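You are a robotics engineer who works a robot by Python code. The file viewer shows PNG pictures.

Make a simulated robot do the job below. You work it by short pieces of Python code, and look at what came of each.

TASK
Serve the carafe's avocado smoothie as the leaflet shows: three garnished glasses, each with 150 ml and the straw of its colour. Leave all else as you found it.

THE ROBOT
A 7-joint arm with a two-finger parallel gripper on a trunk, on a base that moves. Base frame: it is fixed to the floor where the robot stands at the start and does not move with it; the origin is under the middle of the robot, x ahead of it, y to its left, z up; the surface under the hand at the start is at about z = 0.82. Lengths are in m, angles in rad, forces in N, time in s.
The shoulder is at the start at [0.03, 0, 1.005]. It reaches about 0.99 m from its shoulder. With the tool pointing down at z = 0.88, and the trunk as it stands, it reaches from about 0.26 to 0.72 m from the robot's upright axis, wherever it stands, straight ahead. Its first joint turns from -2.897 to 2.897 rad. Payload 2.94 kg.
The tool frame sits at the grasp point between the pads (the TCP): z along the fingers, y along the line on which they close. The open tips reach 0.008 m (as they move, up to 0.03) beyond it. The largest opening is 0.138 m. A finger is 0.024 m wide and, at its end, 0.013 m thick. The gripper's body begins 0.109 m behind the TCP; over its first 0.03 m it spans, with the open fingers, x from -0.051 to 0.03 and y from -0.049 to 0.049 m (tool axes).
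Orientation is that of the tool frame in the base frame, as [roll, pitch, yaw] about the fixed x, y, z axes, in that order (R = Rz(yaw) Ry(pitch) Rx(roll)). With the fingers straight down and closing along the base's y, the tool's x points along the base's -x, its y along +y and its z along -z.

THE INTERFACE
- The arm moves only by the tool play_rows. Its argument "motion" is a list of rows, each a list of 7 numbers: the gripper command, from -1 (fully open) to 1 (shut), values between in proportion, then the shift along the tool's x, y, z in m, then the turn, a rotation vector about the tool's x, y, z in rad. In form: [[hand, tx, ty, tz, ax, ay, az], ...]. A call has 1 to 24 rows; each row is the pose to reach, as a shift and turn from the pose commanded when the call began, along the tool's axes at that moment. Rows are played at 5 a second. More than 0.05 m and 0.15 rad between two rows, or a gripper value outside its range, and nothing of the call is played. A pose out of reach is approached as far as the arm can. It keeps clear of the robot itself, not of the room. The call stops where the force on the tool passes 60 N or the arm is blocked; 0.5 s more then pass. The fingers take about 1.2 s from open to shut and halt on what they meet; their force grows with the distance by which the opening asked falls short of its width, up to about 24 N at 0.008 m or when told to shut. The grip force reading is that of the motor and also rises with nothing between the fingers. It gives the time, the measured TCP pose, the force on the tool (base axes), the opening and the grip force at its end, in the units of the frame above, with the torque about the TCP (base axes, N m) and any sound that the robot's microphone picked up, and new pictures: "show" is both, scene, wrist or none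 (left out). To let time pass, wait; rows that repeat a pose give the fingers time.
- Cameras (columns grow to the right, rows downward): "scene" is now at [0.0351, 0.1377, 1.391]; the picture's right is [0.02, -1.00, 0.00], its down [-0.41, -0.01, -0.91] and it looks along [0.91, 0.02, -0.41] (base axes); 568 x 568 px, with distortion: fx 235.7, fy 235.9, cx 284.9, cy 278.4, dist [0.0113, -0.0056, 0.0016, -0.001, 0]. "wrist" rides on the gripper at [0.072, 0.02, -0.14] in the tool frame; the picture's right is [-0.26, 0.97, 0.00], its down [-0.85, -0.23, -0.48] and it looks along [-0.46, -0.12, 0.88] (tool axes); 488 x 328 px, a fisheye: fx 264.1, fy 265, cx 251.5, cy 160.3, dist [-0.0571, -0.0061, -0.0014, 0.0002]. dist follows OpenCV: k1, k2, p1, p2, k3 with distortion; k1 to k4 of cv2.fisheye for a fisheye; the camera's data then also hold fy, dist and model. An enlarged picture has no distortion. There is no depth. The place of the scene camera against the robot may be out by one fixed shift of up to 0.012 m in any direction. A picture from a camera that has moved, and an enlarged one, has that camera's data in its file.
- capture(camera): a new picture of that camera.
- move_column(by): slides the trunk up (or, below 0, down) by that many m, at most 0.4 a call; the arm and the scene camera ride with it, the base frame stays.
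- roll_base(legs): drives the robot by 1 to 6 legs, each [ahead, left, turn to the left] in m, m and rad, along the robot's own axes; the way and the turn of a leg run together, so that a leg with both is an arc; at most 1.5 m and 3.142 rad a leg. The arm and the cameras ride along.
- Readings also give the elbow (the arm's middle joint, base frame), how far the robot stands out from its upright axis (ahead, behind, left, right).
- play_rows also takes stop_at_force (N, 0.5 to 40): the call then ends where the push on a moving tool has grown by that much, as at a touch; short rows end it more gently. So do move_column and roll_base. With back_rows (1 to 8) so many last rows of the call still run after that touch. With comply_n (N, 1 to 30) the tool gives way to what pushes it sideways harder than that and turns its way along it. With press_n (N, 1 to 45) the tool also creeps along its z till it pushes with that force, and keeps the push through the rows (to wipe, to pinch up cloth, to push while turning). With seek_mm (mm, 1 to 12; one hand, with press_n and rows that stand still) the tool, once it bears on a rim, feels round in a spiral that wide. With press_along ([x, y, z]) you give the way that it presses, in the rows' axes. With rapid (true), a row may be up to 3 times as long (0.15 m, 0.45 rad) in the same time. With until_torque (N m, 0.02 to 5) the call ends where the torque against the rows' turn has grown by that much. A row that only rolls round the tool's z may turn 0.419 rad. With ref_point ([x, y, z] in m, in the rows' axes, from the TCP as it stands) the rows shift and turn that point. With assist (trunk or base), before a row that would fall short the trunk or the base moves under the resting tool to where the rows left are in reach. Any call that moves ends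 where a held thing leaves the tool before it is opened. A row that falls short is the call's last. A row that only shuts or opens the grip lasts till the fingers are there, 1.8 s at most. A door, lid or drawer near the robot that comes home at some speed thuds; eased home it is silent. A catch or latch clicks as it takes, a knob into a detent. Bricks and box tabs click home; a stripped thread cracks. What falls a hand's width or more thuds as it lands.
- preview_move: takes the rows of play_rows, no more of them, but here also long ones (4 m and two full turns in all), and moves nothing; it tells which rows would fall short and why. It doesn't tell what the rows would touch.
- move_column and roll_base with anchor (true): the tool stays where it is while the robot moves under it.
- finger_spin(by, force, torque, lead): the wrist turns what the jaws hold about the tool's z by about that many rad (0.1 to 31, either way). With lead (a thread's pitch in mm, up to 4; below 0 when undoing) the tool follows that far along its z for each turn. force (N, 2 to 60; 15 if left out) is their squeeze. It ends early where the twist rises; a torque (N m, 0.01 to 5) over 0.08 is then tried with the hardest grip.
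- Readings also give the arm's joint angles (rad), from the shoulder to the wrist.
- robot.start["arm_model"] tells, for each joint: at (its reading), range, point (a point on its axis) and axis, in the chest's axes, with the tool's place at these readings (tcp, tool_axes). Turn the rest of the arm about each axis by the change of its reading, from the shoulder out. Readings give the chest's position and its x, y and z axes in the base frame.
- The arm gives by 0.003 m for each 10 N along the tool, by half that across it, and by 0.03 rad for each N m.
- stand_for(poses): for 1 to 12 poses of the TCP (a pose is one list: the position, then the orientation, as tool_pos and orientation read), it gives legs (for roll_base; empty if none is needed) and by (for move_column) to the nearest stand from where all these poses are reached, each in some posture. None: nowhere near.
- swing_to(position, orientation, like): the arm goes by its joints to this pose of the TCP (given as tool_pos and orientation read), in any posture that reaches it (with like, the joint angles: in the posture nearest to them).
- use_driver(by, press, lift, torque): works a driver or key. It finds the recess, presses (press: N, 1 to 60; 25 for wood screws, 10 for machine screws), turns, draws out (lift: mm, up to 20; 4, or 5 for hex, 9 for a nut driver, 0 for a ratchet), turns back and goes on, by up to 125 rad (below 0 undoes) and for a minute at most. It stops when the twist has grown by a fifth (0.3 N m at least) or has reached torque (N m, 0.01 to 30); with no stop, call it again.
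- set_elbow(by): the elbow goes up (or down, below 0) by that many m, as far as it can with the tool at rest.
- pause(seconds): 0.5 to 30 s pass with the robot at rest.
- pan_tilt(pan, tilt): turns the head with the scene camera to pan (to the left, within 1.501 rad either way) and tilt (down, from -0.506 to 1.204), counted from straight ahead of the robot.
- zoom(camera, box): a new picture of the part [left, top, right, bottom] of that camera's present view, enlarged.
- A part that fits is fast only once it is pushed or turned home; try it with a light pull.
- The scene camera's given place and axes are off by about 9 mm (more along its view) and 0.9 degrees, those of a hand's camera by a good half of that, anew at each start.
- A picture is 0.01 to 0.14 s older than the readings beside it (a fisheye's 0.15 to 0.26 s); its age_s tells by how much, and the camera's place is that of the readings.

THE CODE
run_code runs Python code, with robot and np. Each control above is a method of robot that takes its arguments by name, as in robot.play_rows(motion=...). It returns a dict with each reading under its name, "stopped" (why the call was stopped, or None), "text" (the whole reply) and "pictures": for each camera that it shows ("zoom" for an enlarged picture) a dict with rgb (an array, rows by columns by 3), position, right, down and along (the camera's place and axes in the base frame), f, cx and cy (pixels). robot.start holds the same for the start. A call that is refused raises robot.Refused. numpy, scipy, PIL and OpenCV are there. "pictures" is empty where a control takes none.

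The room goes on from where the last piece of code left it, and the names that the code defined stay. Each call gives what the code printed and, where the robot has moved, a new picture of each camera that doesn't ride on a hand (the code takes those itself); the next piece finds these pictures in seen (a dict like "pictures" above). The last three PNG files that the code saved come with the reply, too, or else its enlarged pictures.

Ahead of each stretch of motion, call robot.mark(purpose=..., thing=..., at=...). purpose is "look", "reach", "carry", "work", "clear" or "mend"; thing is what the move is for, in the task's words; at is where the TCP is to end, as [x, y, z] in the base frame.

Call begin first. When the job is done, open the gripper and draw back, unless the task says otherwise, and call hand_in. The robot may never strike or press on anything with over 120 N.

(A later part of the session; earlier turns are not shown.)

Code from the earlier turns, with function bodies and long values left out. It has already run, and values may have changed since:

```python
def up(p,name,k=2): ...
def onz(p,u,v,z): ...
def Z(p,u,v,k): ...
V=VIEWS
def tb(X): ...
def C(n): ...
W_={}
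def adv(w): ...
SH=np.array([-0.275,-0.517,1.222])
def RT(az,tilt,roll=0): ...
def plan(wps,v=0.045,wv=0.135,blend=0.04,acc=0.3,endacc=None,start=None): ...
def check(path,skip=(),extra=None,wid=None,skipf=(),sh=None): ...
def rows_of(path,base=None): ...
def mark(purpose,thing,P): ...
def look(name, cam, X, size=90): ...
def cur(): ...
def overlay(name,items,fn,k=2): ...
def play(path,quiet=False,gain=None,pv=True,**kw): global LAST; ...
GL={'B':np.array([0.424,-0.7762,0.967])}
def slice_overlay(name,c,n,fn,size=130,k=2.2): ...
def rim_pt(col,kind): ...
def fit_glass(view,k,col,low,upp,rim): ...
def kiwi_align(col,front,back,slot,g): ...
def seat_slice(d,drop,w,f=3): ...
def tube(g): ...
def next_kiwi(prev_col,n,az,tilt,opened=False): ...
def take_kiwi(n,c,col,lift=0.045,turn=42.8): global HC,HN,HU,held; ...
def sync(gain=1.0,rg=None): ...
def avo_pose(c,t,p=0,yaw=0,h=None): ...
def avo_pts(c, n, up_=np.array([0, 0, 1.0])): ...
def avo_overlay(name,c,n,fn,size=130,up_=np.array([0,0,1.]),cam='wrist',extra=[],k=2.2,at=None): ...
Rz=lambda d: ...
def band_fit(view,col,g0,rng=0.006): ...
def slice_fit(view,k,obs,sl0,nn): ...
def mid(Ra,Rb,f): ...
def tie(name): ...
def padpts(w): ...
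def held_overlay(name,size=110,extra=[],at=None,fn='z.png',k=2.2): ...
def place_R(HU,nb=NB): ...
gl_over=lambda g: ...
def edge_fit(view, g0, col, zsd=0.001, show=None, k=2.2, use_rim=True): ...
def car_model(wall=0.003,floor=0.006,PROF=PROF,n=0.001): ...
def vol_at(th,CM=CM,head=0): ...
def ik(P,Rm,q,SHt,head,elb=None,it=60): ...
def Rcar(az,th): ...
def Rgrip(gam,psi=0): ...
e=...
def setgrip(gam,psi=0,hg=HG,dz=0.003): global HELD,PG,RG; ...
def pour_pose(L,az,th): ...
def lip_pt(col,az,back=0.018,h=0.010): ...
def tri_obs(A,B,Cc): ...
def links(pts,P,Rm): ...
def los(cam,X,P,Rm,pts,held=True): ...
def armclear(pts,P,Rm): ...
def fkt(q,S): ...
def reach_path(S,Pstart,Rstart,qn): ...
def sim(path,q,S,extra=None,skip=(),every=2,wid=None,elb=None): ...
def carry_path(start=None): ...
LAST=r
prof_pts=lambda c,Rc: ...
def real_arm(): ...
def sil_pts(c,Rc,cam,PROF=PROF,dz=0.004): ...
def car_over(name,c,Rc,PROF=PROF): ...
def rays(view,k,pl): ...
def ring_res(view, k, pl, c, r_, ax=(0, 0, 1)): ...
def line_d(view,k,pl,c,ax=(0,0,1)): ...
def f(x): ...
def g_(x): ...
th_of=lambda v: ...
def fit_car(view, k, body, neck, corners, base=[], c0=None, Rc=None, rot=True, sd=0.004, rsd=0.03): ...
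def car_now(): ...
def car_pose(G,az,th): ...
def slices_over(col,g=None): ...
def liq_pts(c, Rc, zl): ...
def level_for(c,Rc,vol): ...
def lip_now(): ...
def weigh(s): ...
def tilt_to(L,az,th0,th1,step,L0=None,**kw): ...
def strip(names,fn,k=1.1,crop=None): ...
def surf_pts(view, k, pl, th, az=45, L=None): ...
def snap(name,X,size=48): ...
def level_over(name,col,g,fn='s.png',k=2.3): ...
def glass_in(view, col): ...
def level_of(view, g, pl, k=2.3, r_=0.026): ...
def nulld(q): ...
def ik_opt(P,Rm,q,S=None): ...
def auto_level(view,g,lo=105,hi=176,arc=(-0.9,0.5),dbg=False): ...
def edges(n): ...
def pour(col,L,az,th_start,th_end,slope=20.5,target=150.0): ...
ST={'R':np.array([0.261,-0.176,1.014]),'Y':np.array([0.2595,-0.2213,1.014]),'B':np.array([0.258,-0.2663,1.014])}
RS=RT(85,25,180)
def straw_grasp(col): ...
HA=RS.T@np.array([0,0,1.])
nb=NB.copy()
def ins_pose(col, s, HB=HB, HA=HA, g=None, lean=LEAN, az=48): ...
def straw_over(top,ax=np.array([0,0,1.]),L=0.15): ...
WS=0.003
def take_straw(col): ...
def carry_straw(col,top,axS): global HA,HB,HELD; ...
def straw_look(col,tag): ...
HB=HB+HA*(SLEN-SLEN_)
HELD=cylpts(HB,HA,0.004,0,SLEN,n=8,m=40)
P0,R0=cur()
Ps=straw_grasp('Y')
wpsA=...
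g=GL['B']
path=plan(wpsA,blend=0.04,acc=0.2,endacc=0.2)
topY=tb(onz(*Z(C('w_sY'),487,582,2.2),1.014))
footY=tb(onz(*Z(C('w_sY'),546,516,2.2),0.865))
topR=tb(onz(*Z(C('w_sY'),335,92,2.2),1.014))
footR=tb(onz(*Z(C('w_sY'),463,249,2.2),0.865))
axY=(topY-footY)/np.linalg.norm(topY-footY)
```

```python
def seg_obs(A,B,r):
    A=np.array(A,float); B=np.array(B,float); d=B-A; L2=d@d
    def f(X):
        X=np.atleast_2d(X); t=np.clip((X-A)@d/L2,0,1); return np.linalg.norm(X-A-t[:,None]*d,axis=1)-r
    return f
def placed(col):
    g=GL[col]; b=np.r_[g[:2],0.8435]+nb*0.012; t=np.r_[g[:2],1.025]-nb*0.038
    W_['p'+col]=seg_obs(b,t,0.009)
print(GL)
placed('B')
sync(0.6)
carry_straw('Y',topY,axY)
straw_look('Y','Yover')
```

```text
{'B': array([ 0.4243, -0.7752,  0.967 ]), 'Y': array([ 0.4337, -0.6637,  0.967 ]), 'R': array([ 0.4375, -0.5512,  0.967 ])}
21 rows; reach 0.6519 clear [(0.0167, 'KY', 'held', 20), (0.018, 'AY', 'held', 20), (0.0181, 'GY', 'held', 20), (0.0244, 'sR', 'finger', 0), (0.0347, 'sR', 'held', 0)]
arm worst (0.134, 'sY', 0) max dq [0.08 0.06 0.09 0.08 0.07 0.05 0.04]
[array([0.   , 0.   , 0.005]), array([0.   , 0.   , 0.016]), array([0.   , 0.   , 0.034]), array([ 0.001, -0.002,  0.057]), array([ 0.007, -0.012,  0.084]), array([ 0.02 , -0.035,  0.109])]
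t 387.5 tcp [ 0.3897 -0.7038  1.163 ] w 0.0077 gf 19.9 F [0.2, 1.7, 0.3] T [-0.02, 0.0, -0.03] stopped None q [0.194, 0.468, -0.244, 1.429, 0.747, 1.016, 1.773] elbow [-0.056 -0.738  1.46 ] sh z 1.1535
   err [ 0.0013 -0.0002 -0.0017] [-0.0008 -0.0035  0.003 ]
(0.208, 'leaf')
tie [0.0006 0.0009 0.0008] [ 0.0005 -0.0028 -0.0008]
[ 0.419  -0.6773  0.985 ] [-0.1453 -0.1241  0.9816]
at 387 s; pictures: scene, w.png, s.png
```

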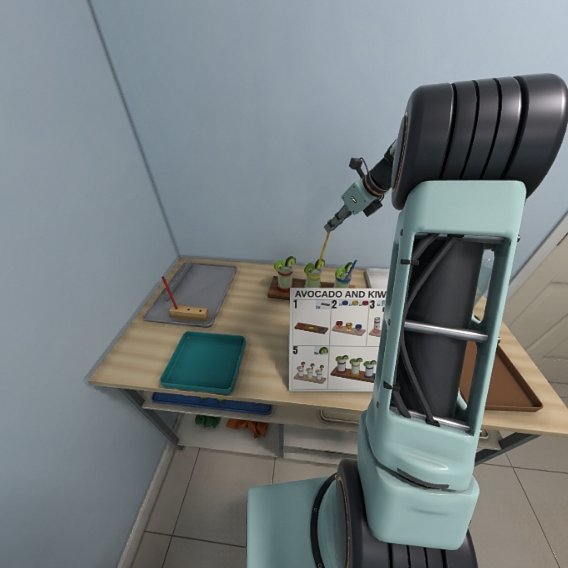

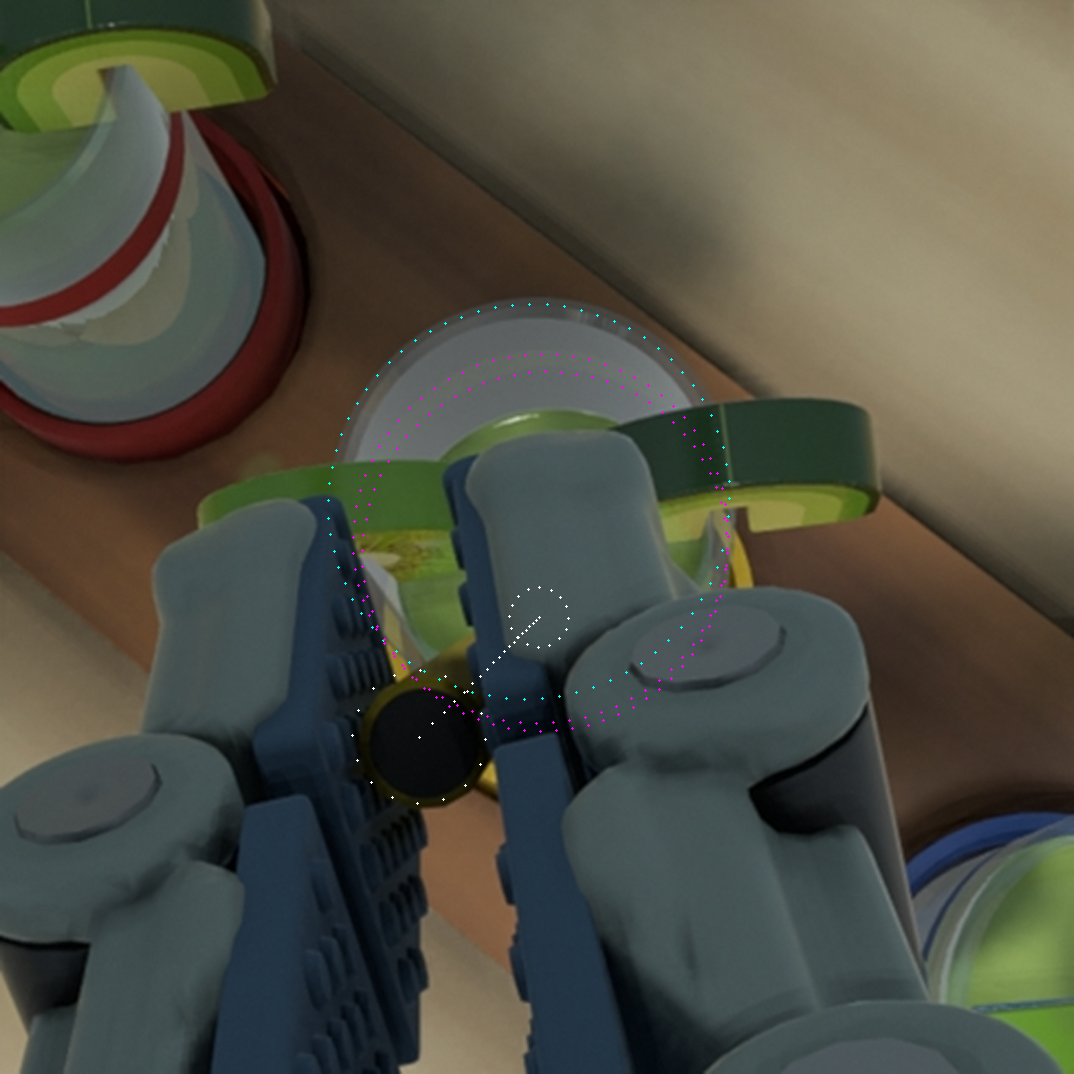

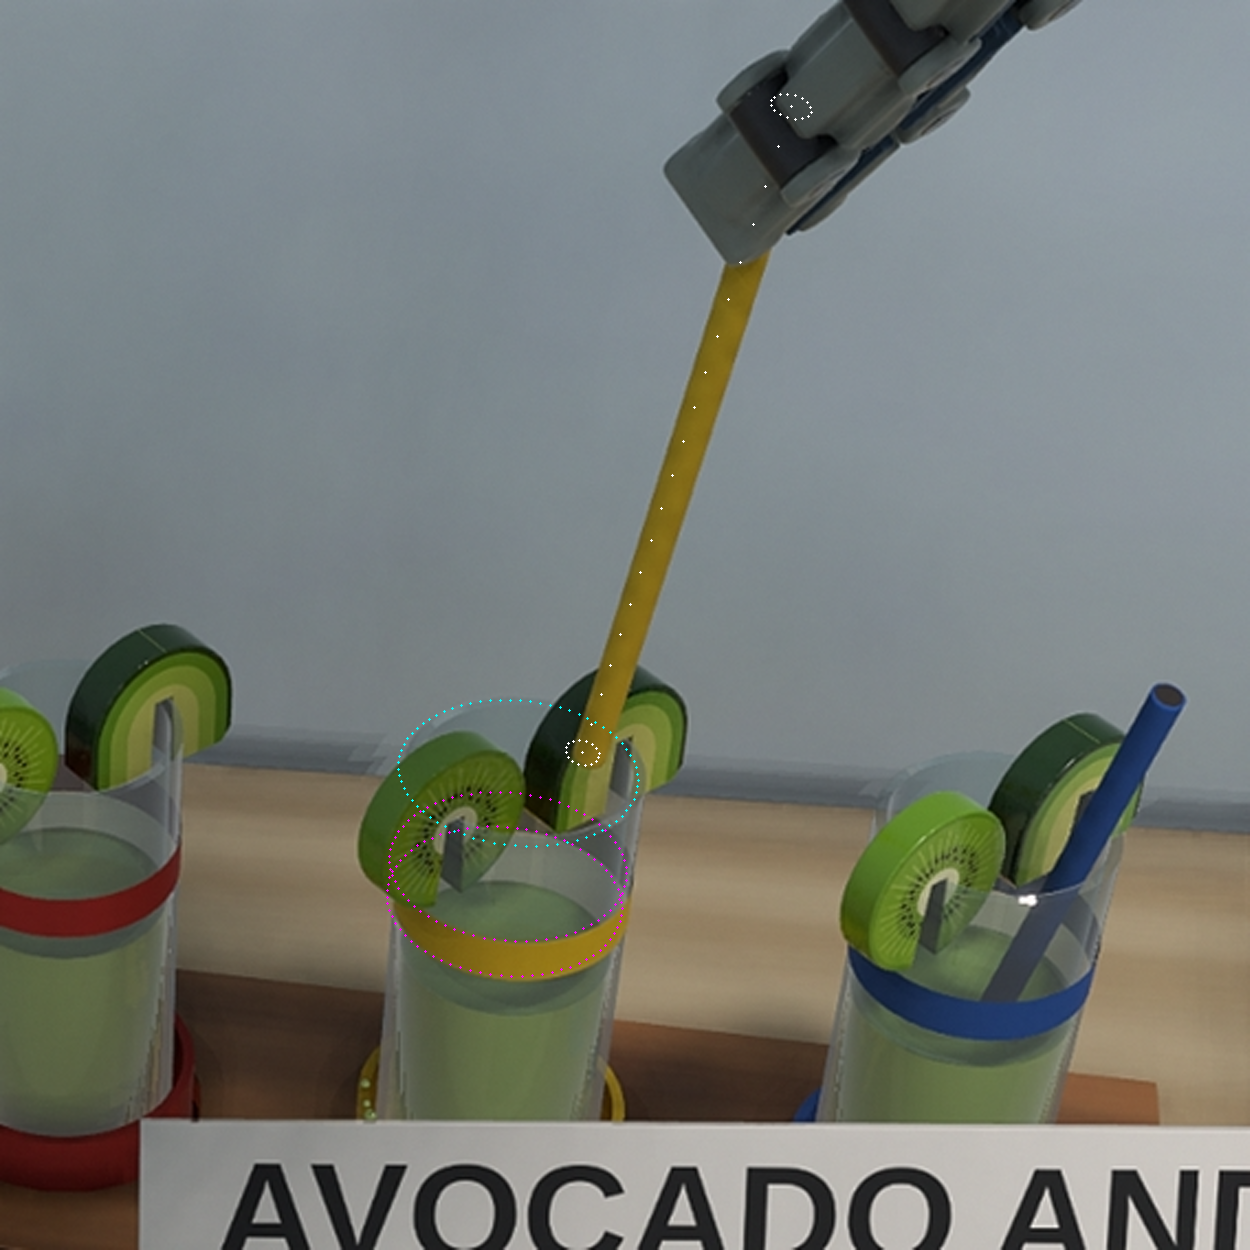

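```python
gY=GL['Y']+e*0.0005+nb*0.0012
Pa,Ra=ins_pose('Y',0.125,HB,HA,gY); Pb,Rb_=ins_pose('Y',0.003,HB,HA,gY)
path=plan([(Pa,Ra,WS),(Pb,Rb_,WS)],blend=0.01,acc=0.2,endacc=0.08,v=0.03)
check(path,skip=('table','board','cY'),extra=HELD,wid=0.008)
r=play(path,gain=0.5)
straw_look('Y','Yin')
```

```text
13 rows; reach 0.5798 clear [(-0.0286, 'GY', 'held', 5), (0.0049, 'AY', 'held', 3), (0.0062, 'KY', 'held', 5)]
t 390.5 tcp [ 0.4109 -0.6858  1.0256] w 0.0077 gf 19.9 F [0.3, -0.8, -0.5] T [-0.02, -0.01, -0.02] stopped None q [0.22, 0.654, -0.154, 1.531, 0.894, 0.766, 1.567] elbow [-0.    -0.742  1.418] sh z 1.1535
   err [ 0.0008 -0.0002  0.0003] [-0.0034 -0.0026  0.0018]
tie [ 0.0013 -0.001  -0.0005] [-0.0006 -0.0007  0.0007]
[ 0.4402 -0.6588  0.8467] [-0.1451 -0.1239  0.9816]
at 390 s; pictures: scene, w.png, s.png
```

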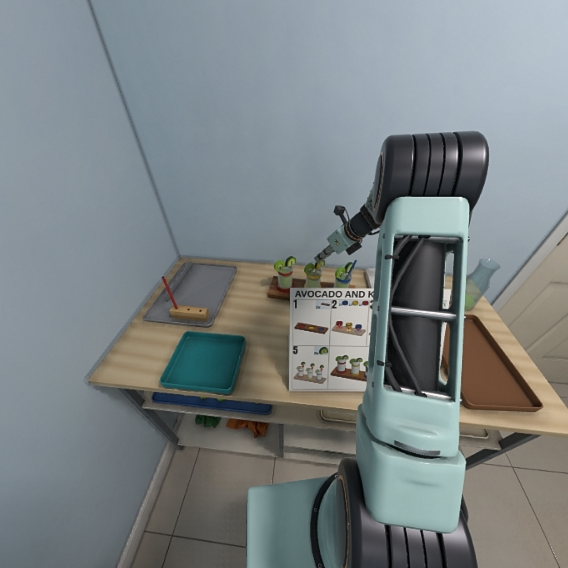

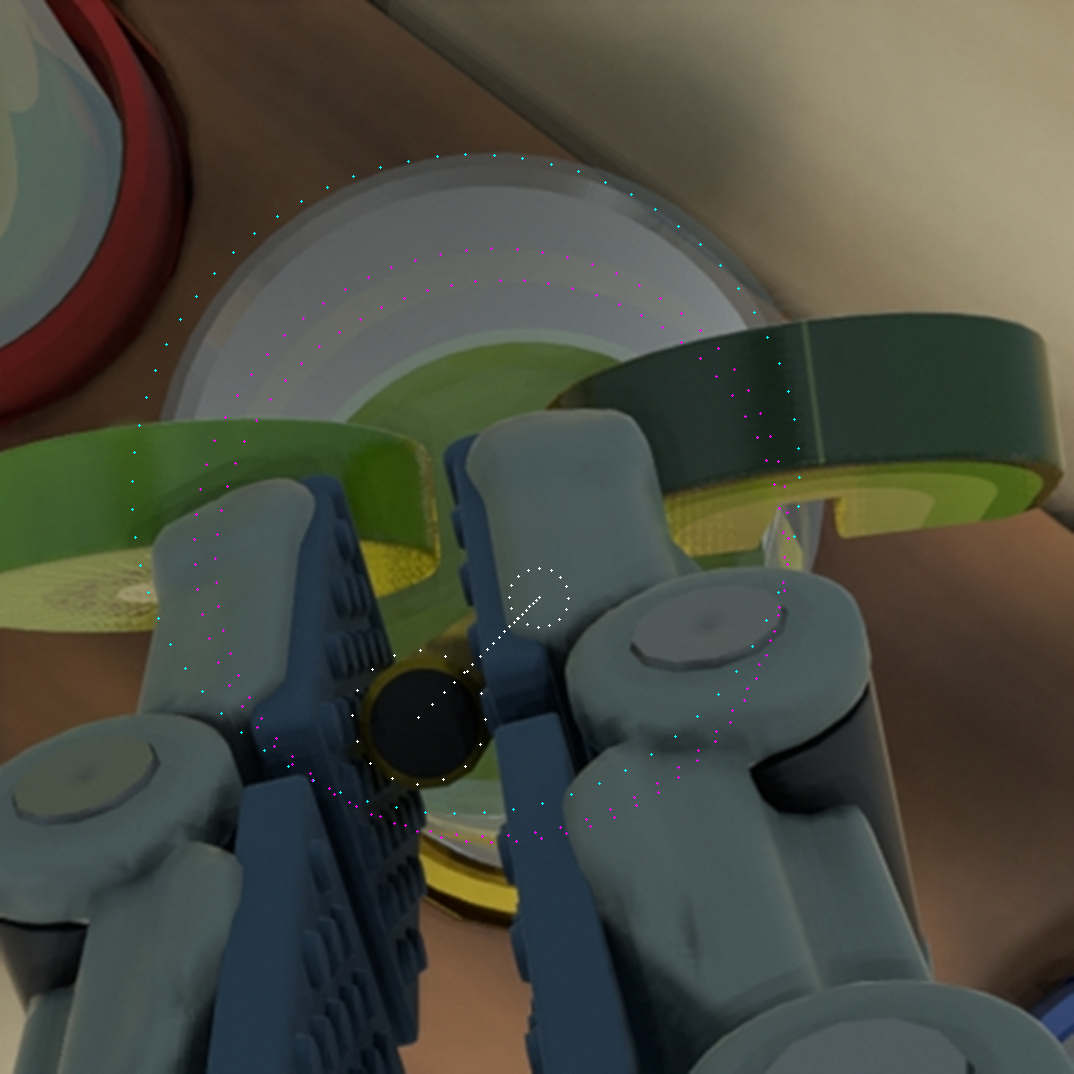

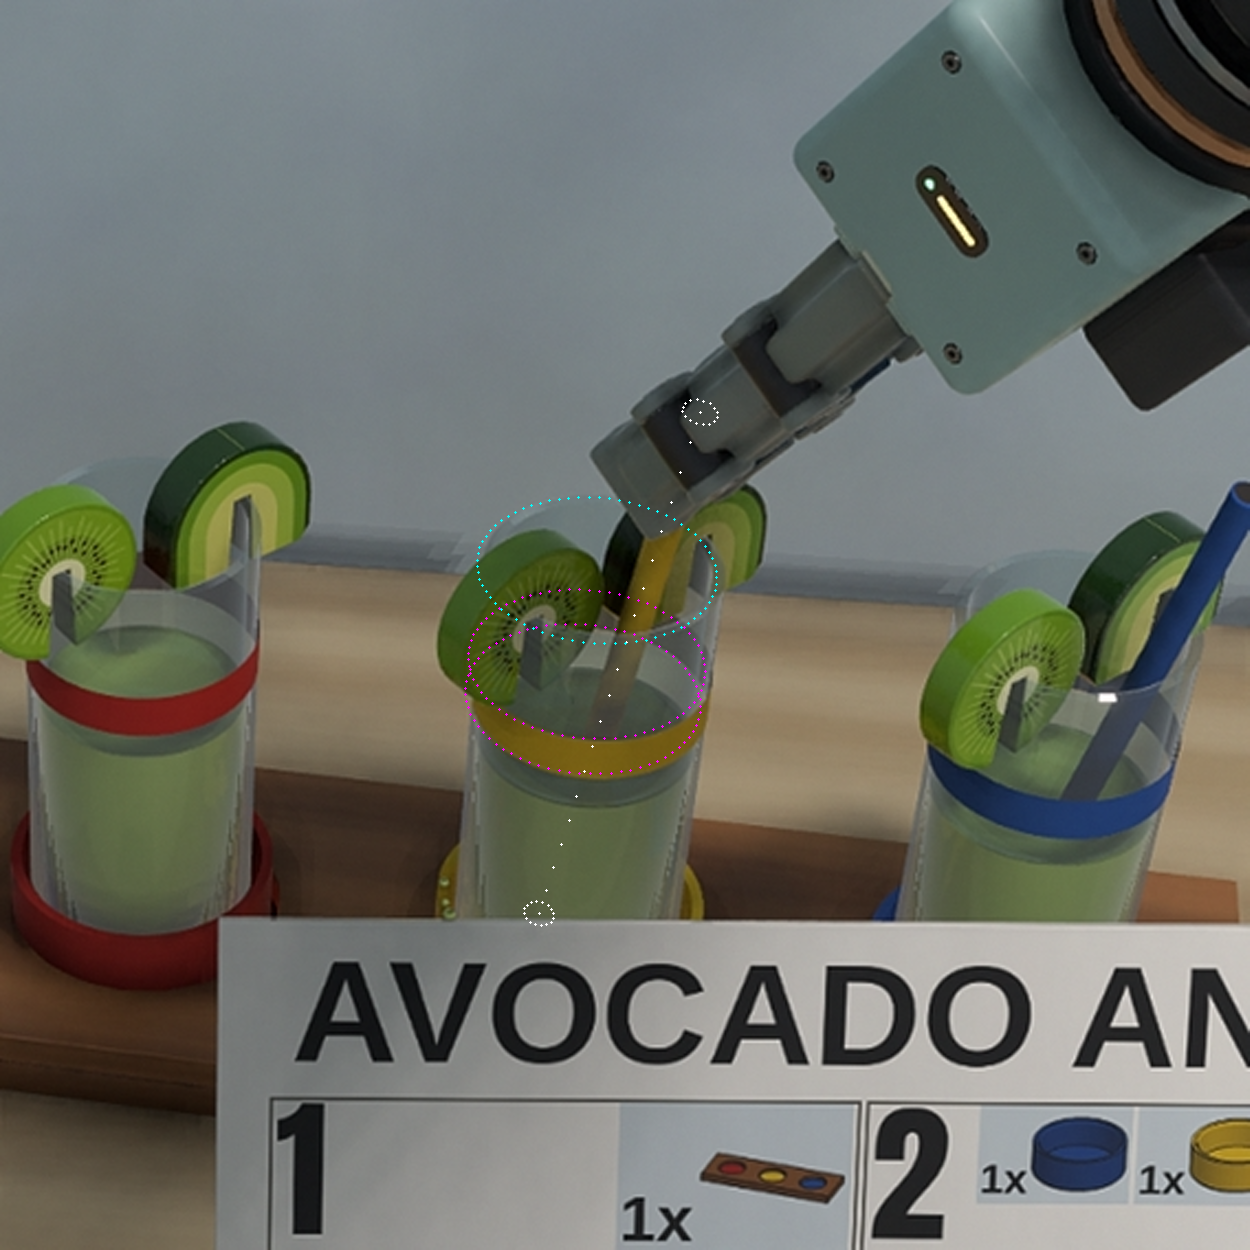

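```python
P0,R0=cur()
mark('clear','yellow straw',P0+[0,0,0.06])
r=play([(P0,R0,0.024)],gain=0)
g=GL['Y']
look('w_Yrel','wrist',g,130); up(V['w_Yrel'],'w.png',2.0)
Ps=straw_grasp('R')
wpsA=[(P0+[0,0,0.06],R0,0.026),(np.array([0.36,-0.56,1.14]),RT(53,31,180),0.028),(Ps+[0.012,-0.05,0.09],RT(80,26,180),0.028),(Ps+[0,0,0.042],RS,0.028)]
path=plan(wpsA,blend=0.04,acc=0.2,endacc=0.2)
check(path); sim(path,np.array(LAST['joint angles']),SH,every=3,elb=-0.4)
print(robot.preview_move(motion=rows_of(path[:24]))['text'])
```

```text
t 391.0 tcp [ 0.4109 -0.6858  1.0255] w 0.024 gf 0.0 F [0.3, -0.4, 0.4] T [-0.02, 0.06, 0.03] stopped None q [0.22, 0.654, -0.154, 1.531, 0.894, 0.766, 1.567] elbow [-0.    -0.742  1.418] sh z 1.1535
  | mean force: [-0.22, -0.23, 0.04]
   err [ 0.0008 -0.0003 -0.0001] [-0.001  -0.0029  0.0025]
19 rows; reach 0.6765 clear [(0.0128, 'sR', 'finger', 18), (0.0277, 'AY', 'finger', 0), (0.0281, 'KY', 'finger', 0), (0.0359, 'GY', 'finger', 0), (0.1272, 'KR', 'finger', 7)]
0 [ 0.41  -0.685  1.032] [ 0.15  0.65 -0.26  1.53  0.96  0.81  1.55] 0.0 (0.112, 'pB')
3 [ 0.403 -0.669  1.092] [ 0.02  0.58 -0.4   1.49  0.91  0.93  1.66] 0.0 (0.161, 'leaf')
6 [ 0.361 -0.56   1.135] [-0.2   0.48 -0.41  1.49  0.74  0.95  1.91] 0.0 (0.19, 'leaf')
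9 [ 0.327 -0.437  1.125] [-0.39  0.52 -0.38  1.43  0.69  0.95  2.  ] 0.0 (0.19, 'leaf')
12 [ 0.295 -0.314  1.111] [-0.56  0.66 -0.38  1.23  0.67  1.02  2.07] 0.0 (0.24, 'leaf')
15 [ 0.268 -0.212  1.081] [-0.65  0.87 -0.38  0.94  0.68  1.11  2.13] 0.0 (0.204, 'sR')
18 [ 0.261 -0.181  1.053] [-0.67  0.97 -0.39  0.84  0.7   1.13  2.12] 0.0 (0.167, 'sR')
arm worst (0.112, 'pB', 0) max dq [0.08 0.07 0.07 0.11 0.06 0.04 0.09]
every row is in reach
at 391 s; pictures: scene, w.png
```

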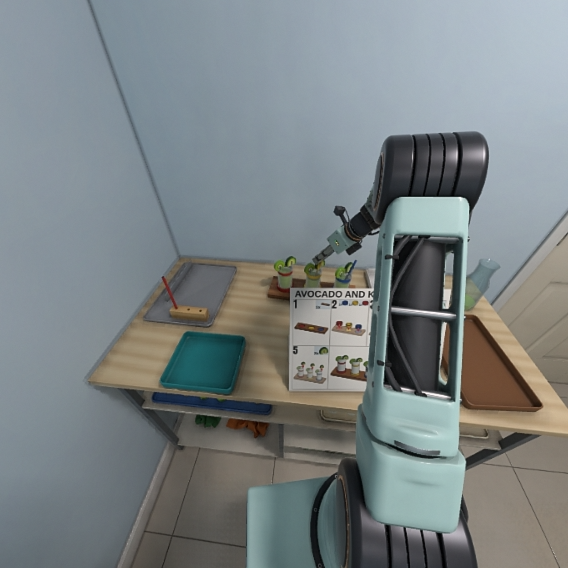

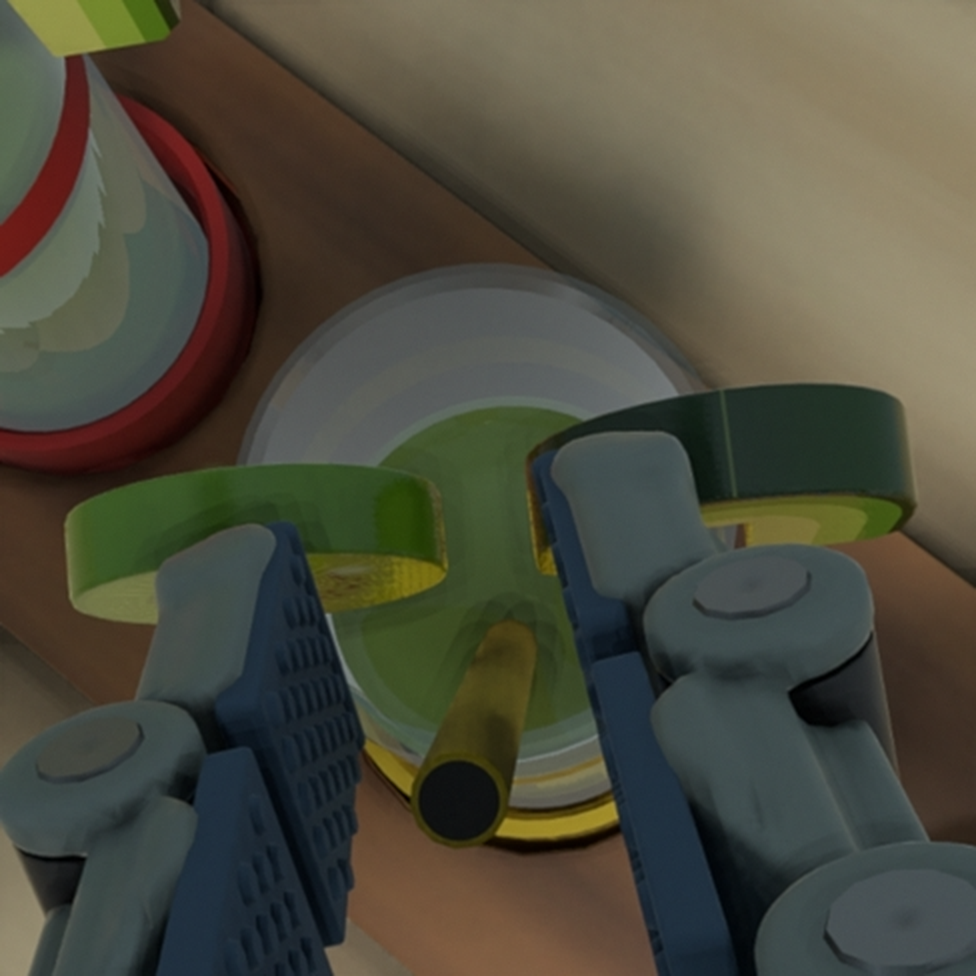

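```python
mark('reach','red straw',Ps)
r=play(path,gain=1.0); placed('Y')
look('w_sR','wrist',ST['R']+[0,0,-0.05],130); tie('w_sR')
overlay('w_sR',straw_over(ST['R']),'w.png',2.2)
look('s_sR','scene',ST['R']+[0,0,-0.04],110); overlay('s_sR',straw_over(ST['R']),'s.png',2.0)
print(real_arm())
```

```text
t 395.3 tcp [ 0.2634 -0.1813  1.0544] w 0.0282 gf 0.0 F [0.6, 1.1, 0.6] T [0.0, 0.02, 0.03] stopped None q [-0.553, 0.951, -0.099, 0.817, 0.435, 1.087, 2.222] elbow [-0.018 -0.52   1.335] sh z 1.1535
   err [0.0024 0.0002 0.0017] [0.0043 0.0009 0.0004]
tie [ 0.0008 -0.0004 -0.0004] [-0.0004  0.0033  0.0001]
(0.168, 'sR')
at 395 s; pictures: scene, w.png, s.png
```

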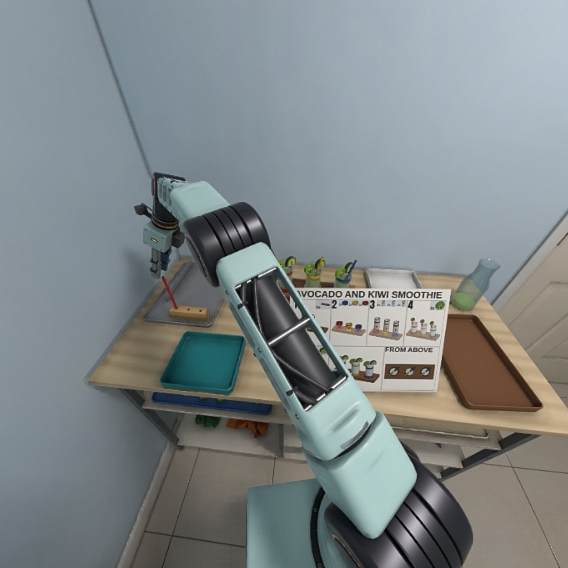

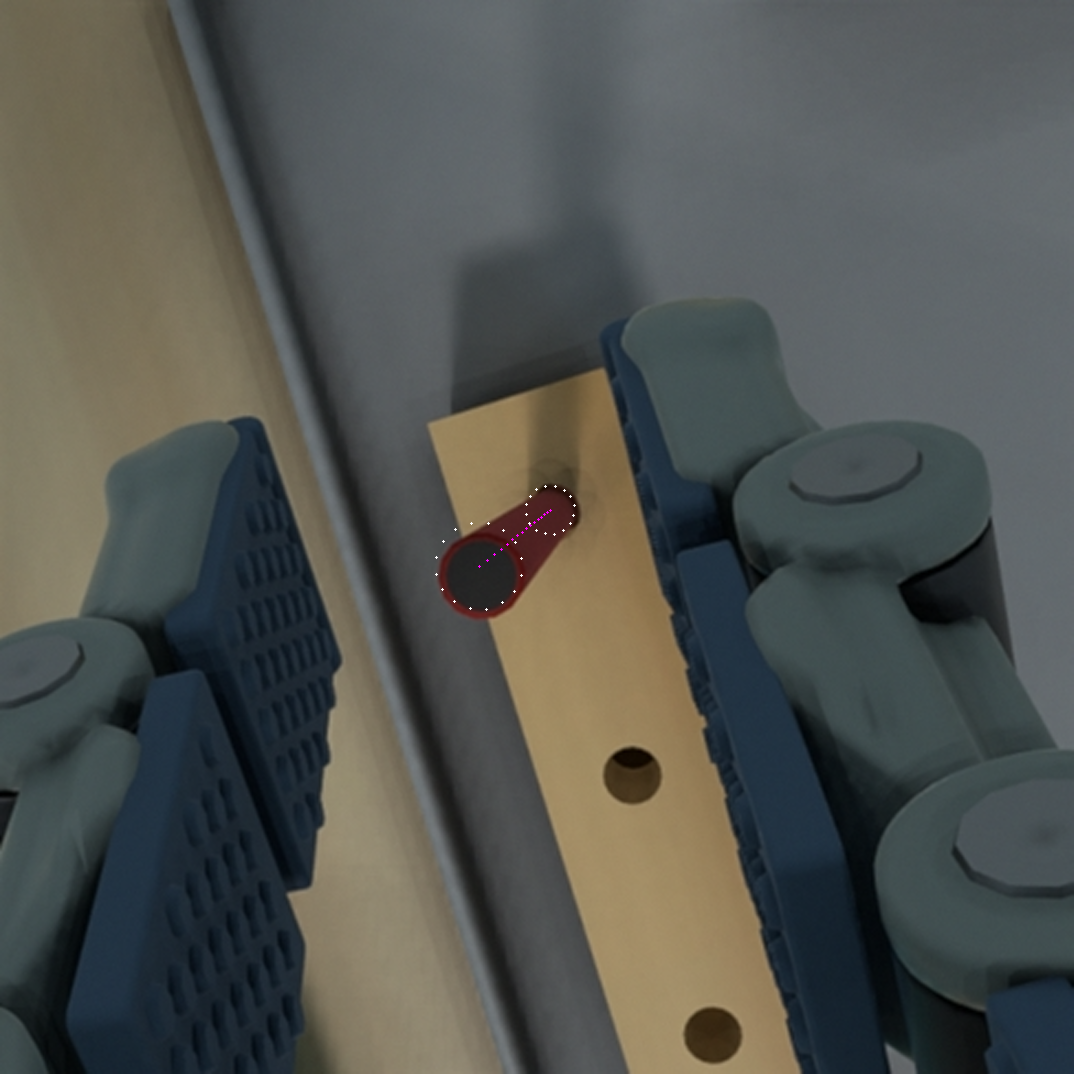

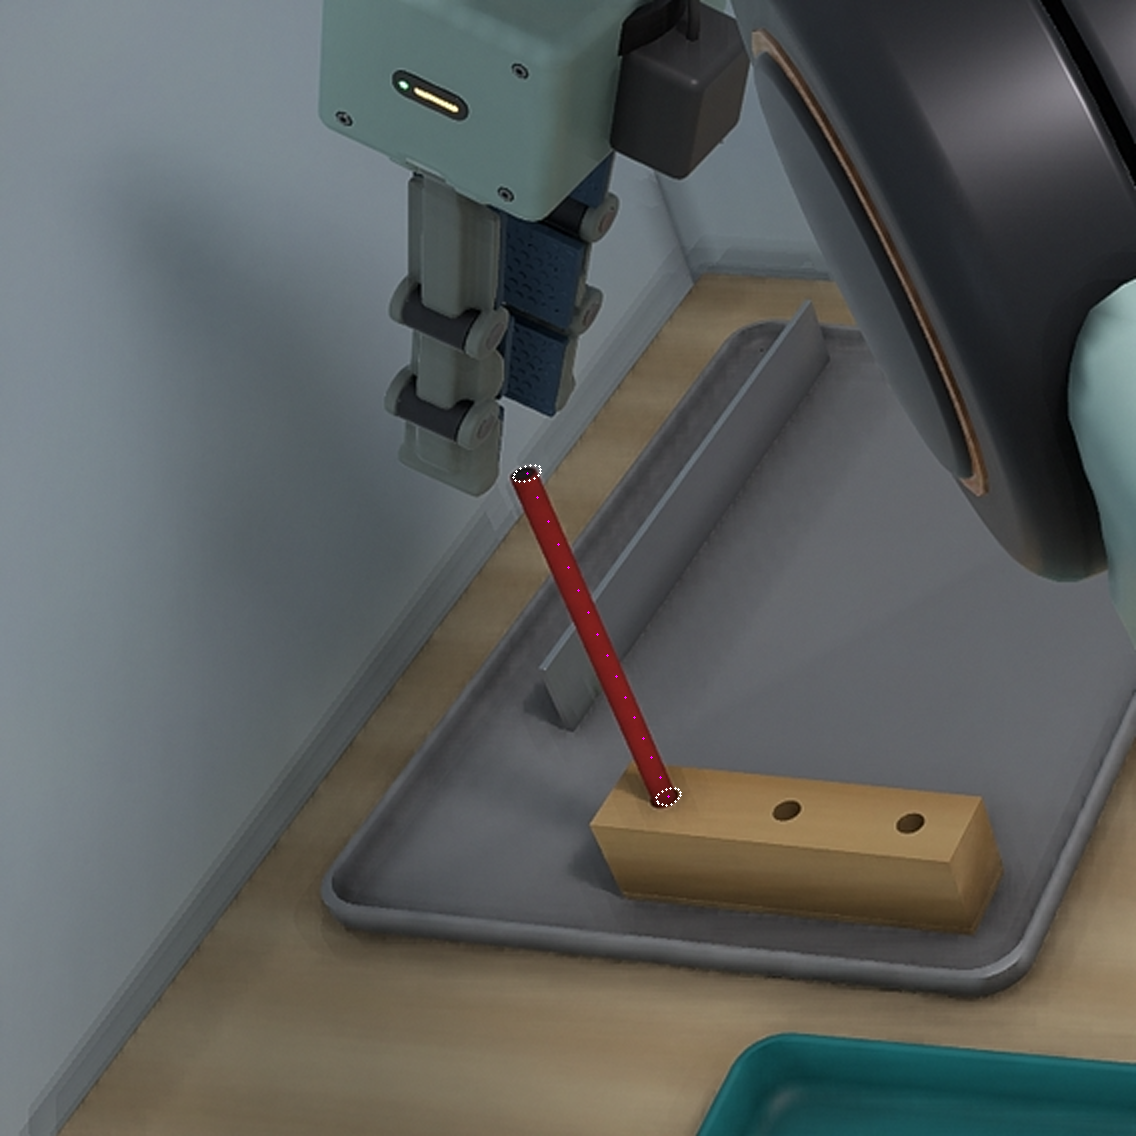

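```python
topR=tb(onz(*Z(C('w_sR'),481,575,2.2),1.014)); footR=tb(onz(*Z(C('w_sR'),552,509,2.2),0.865))
axR=(topR-footR)/np.linalg.norm(topR-footR); print(topR,footR,axR)
ST['R']=topR*0.9+footR*0.1; ST['R'][2]=1.014
mark('reach','red straw',straw_grasp('R'))
r=take_straw('R')
look('w_sR2','wrist',ST['R']+[0,0,-0.03],130); tie('w_sR2'); overlay('w_sR2',straw_over(topR,axR),'w.png',2.0)
look('s_sR2','scene',ST['R']+[0,0,-0.04],110); overlay('s_sR2',straw_over(topR,axR),'s.png',2.0)
```

```text
[ 0.2614 -0.1764  1.014 ] [ 0.2619 -0.1756  0.865 ] [-0.0034 -0.0057  1.    ]
8 rows; reach 0.6779 clear [(0.1163, 'holder', 'finger', 7), (0.1328, 'wallL', 'body', 0), (0.1427, 'wallL', 'finger', 0)]
t 397.8 tcp [ 0.2614 -0.1829  1.0103] w 0.008 gf 11.6 F [-0.4, -0.7, 0.1] T [0.01, 0.02, -0.03] stopped None q [-0.55, 0.969, -0.086, 0.909, 0.45, 0.984, 2.176] elbow [-0.014 -0.517  1.332] sh z 1.1535
  | mean force: [-0.55, -0.1, 0.25]
   err [ 0.0004 -0.0007 -0.0004] [ 0.0029  0.002  -0.0003]
tie [-0.0001  0.0013  0.0007] [-0.0028  0.004  -0.002 ]
at 398 s; pictures: scene, w.png, s.png
```

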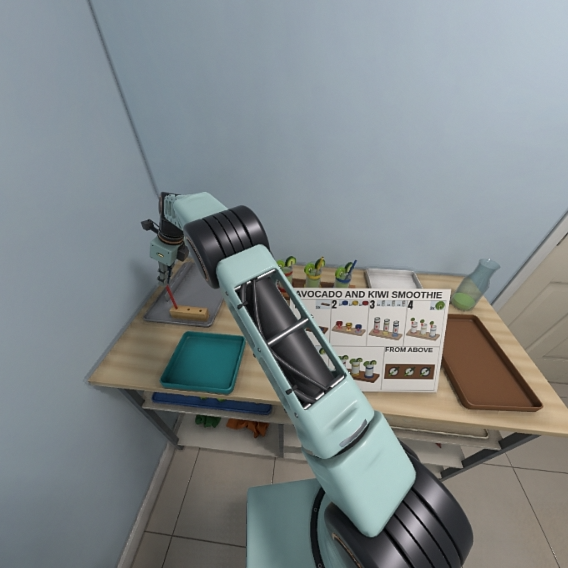

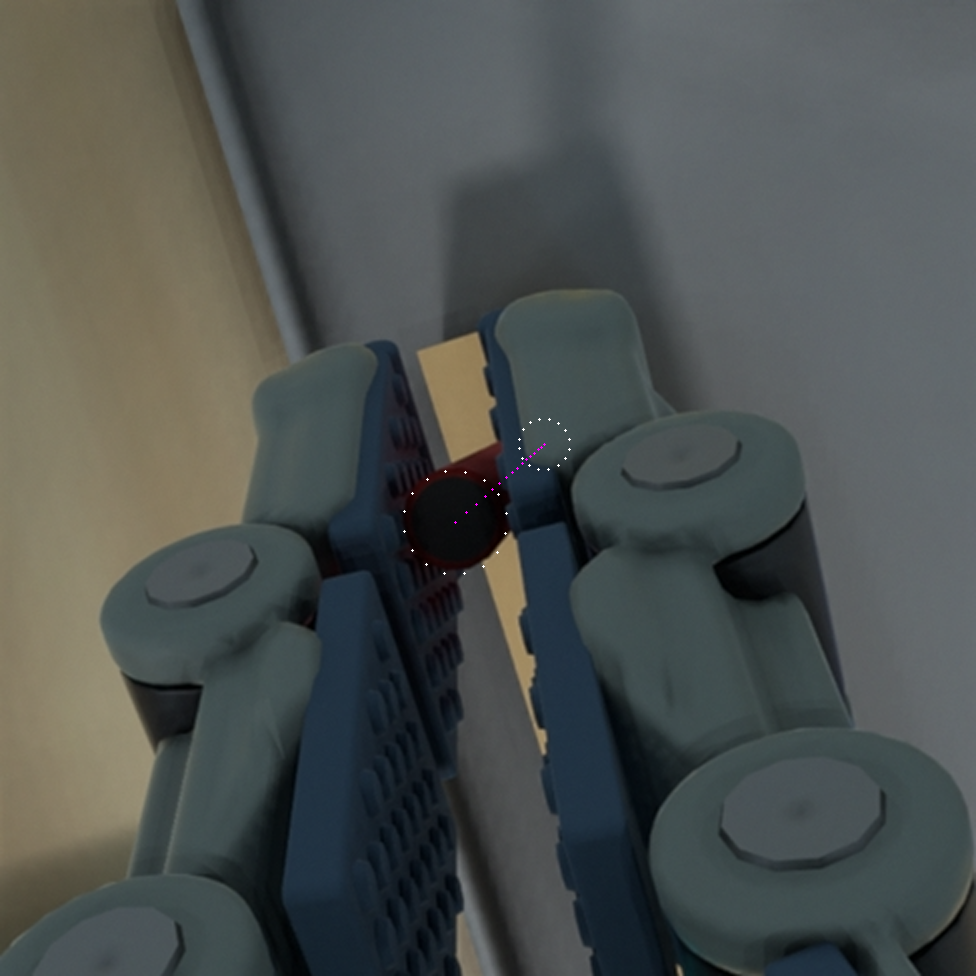

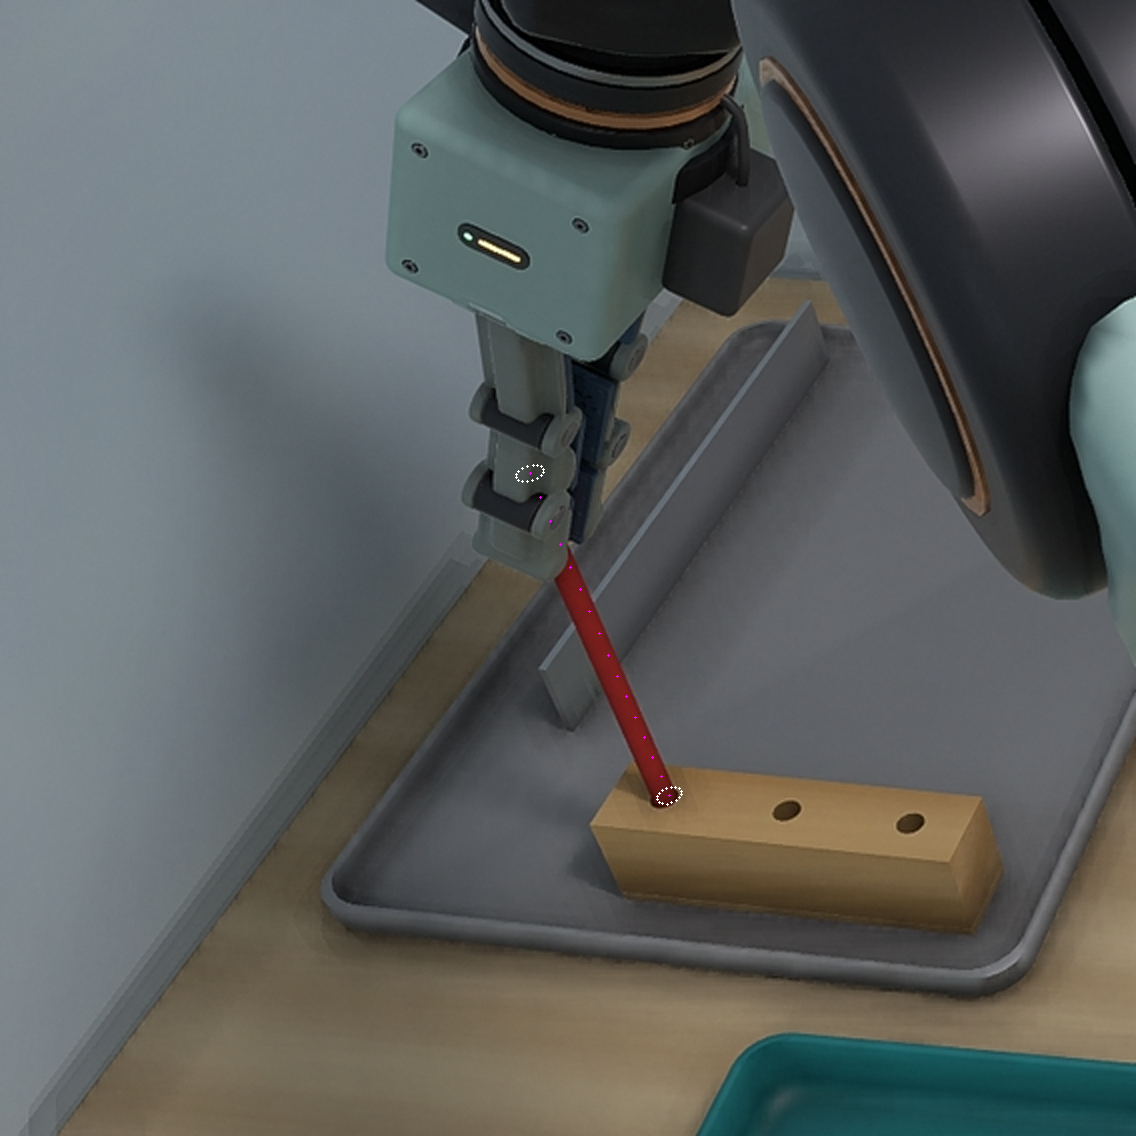

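```python
sync(0.5)
carry_straw('R',topR,axR)
straw_look('R','Rover')
```

```text
19 rows; reach 0.6785 clear [(0.0167, 'KR', 'held', 18), (0.018, 'AR', 'held', 18), (0.0181, 'GR', 'held', 18), (0.0751, 'teal', 'held', 0), (0.0936, 'rail', 'held', 0)]
arm worst (0.133, 'sR', 0) max dq [0.07 0.07 0.08 0.1  0.07 0.05 0.04]
[array([0.   , 0.   , 0.005]), array([0.   , 0.   , 0.017]), array([0.   , 0.   , 0.035]), array([ 0.001, -0.002,  0.06 ]), array([ 0.008, -0.014,  0.088]), array([ 0.022, -0.039,  0.114])]
t 401.9 tcp [ 0.3905 -0.5919  1.1621] w 0.008 gf 11.8 F [0.6, -0.1, -0.5] T [0.0, 0.0, 0.0] stopped None q [-0.012, 0.452, -0.236, 1.459, 0.698, 0.883, 1.967] elbow [-0.062 -0.699  1.462] sh z 1.1535
   err [-0.0013 -0.0004 -0.0012] [-0.0004 -0.0034  0.0008]
(0.211, 'leaf')
tie [0.0013 0.     0.0014] [ 0.0003 -0.0011  0.0003]
[ 0.4215 -0.5646  0.9851] [-0.1453 -0.1243  0.9816]
at 402 s; pictures: scene, w.png, s.png
```

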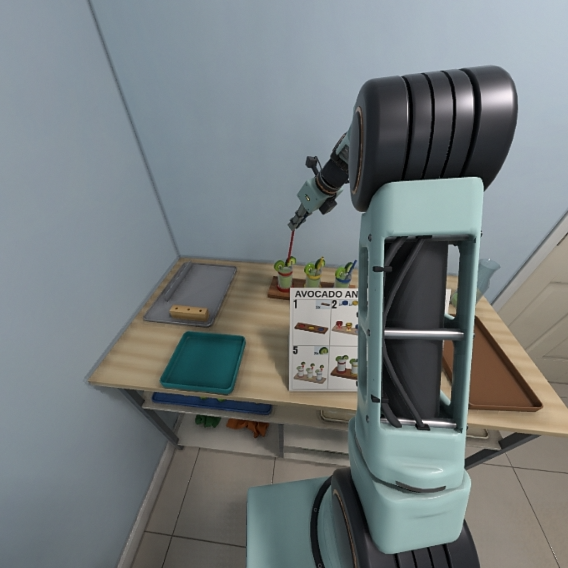

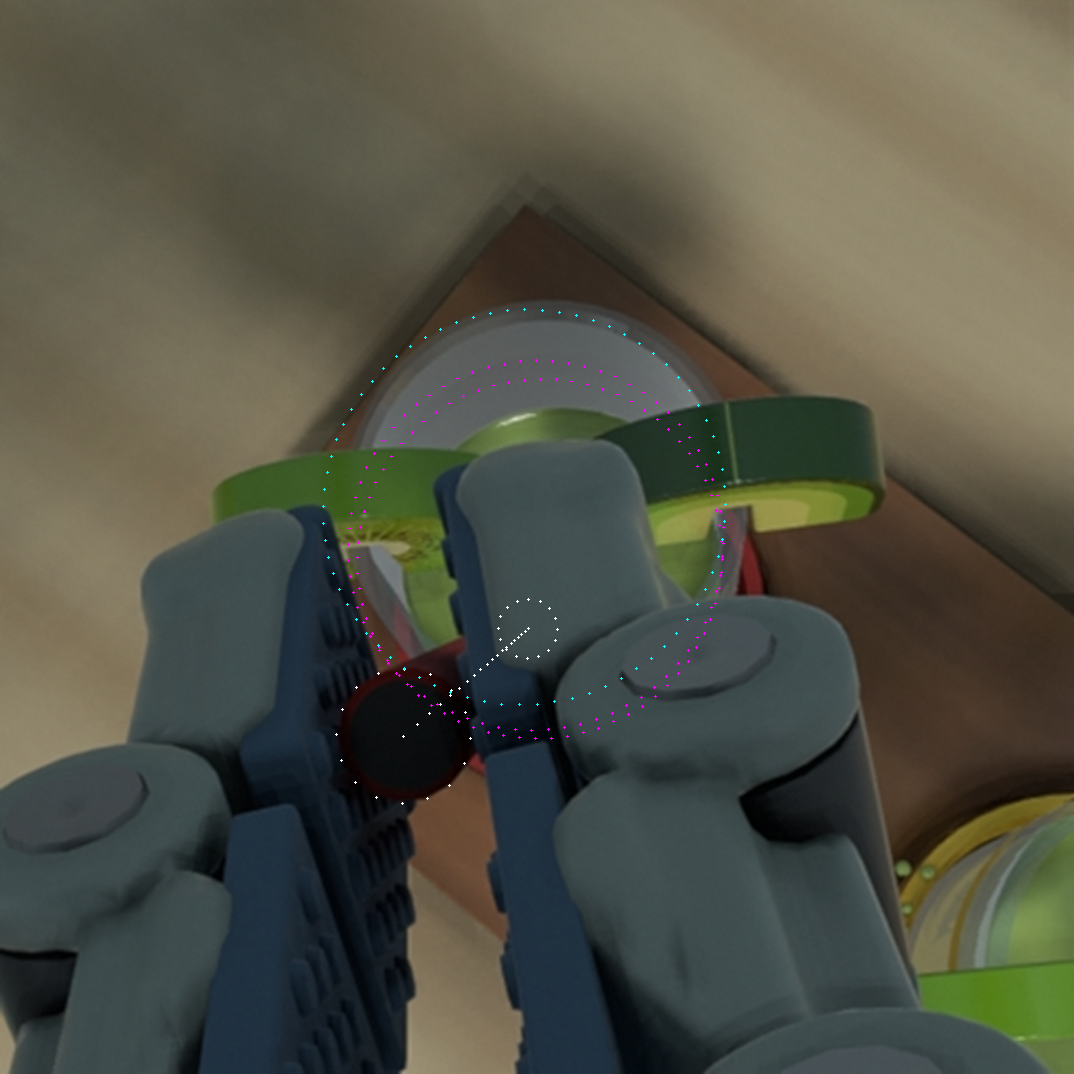

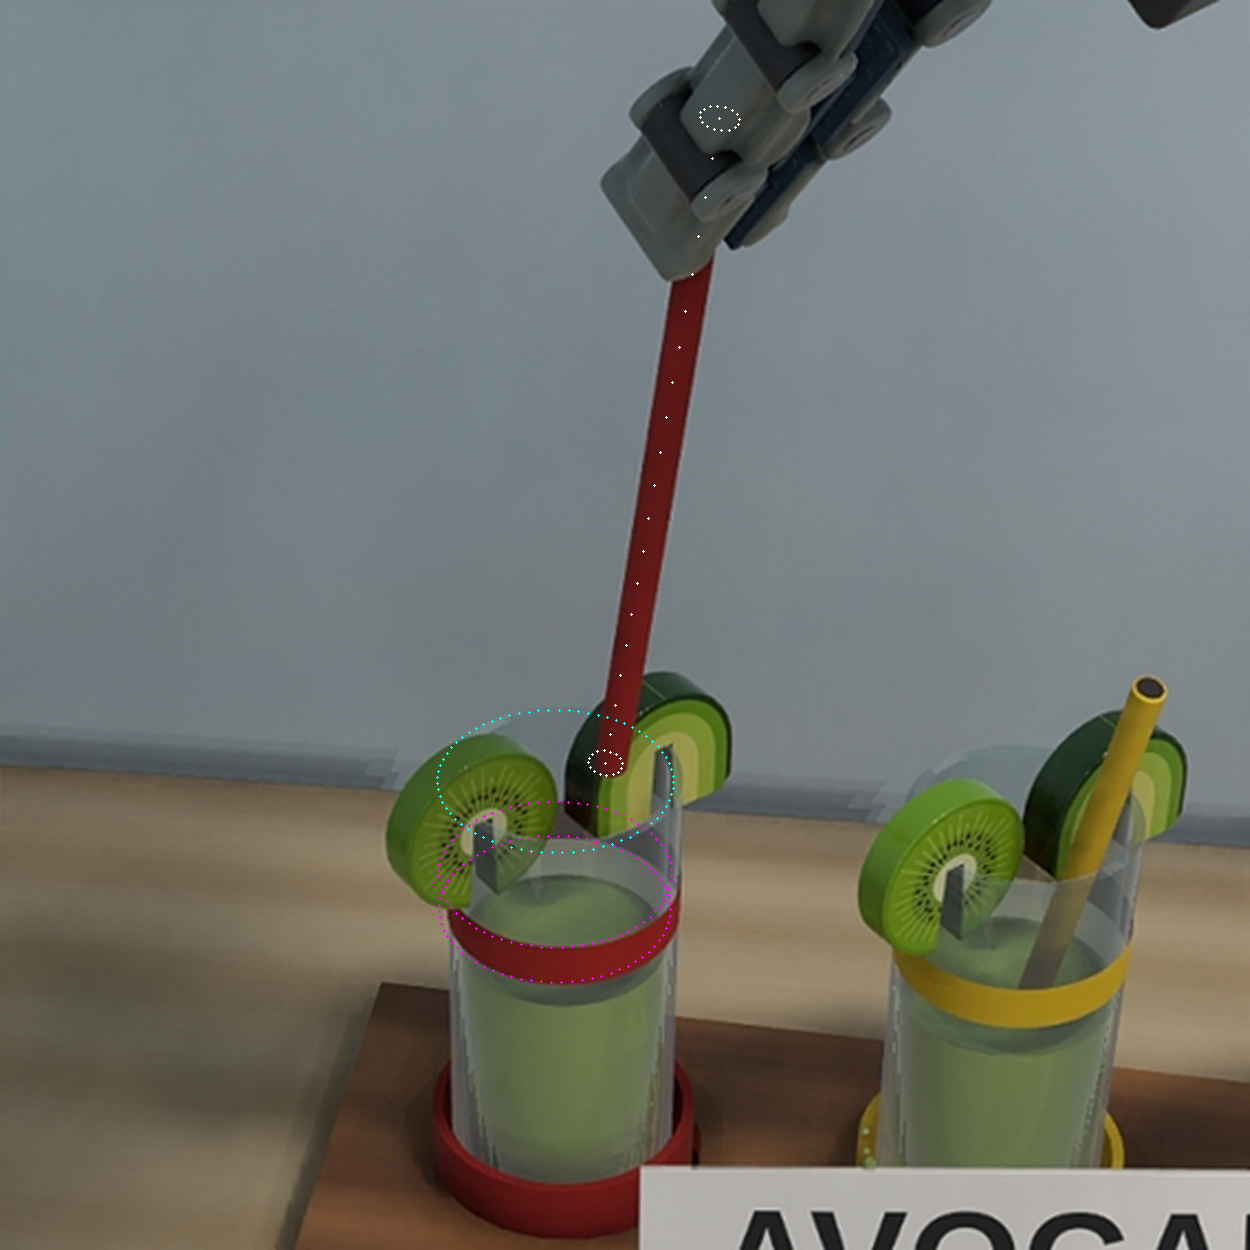

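```python
gR=GL['R']+e*0.002+nb*0.0015
Pa,Ra=ins_pose('R',0.125,HB,HA,gR); Pb,Rb_=ins_pose('R',0.003,HB,HA,gR)
path=plan([(Pa,Ra,WS),(Pb,Rb_,WS)],blend=0.01,acc=0.2,endacc=0.08,v=0.03)
check(path,skip=('table','board','cR'),extra=HELD,wid=0.008)
r=play(path,gain=0.5)
straw_look('R','Rin')
```

```text
13 rows; reach 0.5751 clear [(-0.0289, 'GR', 'held', 9), (0.0038, 'AR', 'held', 3), (0.0068, 'KR', 'held', 5)]
t 404.9 tcp [ 0.4149 -0.5742  1.0245] w 0.008 gf 12.2 F [0.2, 1.2, 0.4] T [-0.03, -0.02, 0.0] stopped None q [0.038, 0.658, -0.126, 1.527, 0.859, 0.639, 1.756] elbow [-0.002 -0.695  1.418] sh z 1.1535
   err [0.0001 0.0002 0.0006] [-0.0014 -0.0021 -0.0003]
tie [ 0.0013 -0.0006 -0.0009] [-0.0013 -0.0023  0.0003]
[ 0.4451 -0.5472  0.8469] [-0.1453 -0.1241  0.9816]
at 405 s; pictures: scene, w.png, s.png
```

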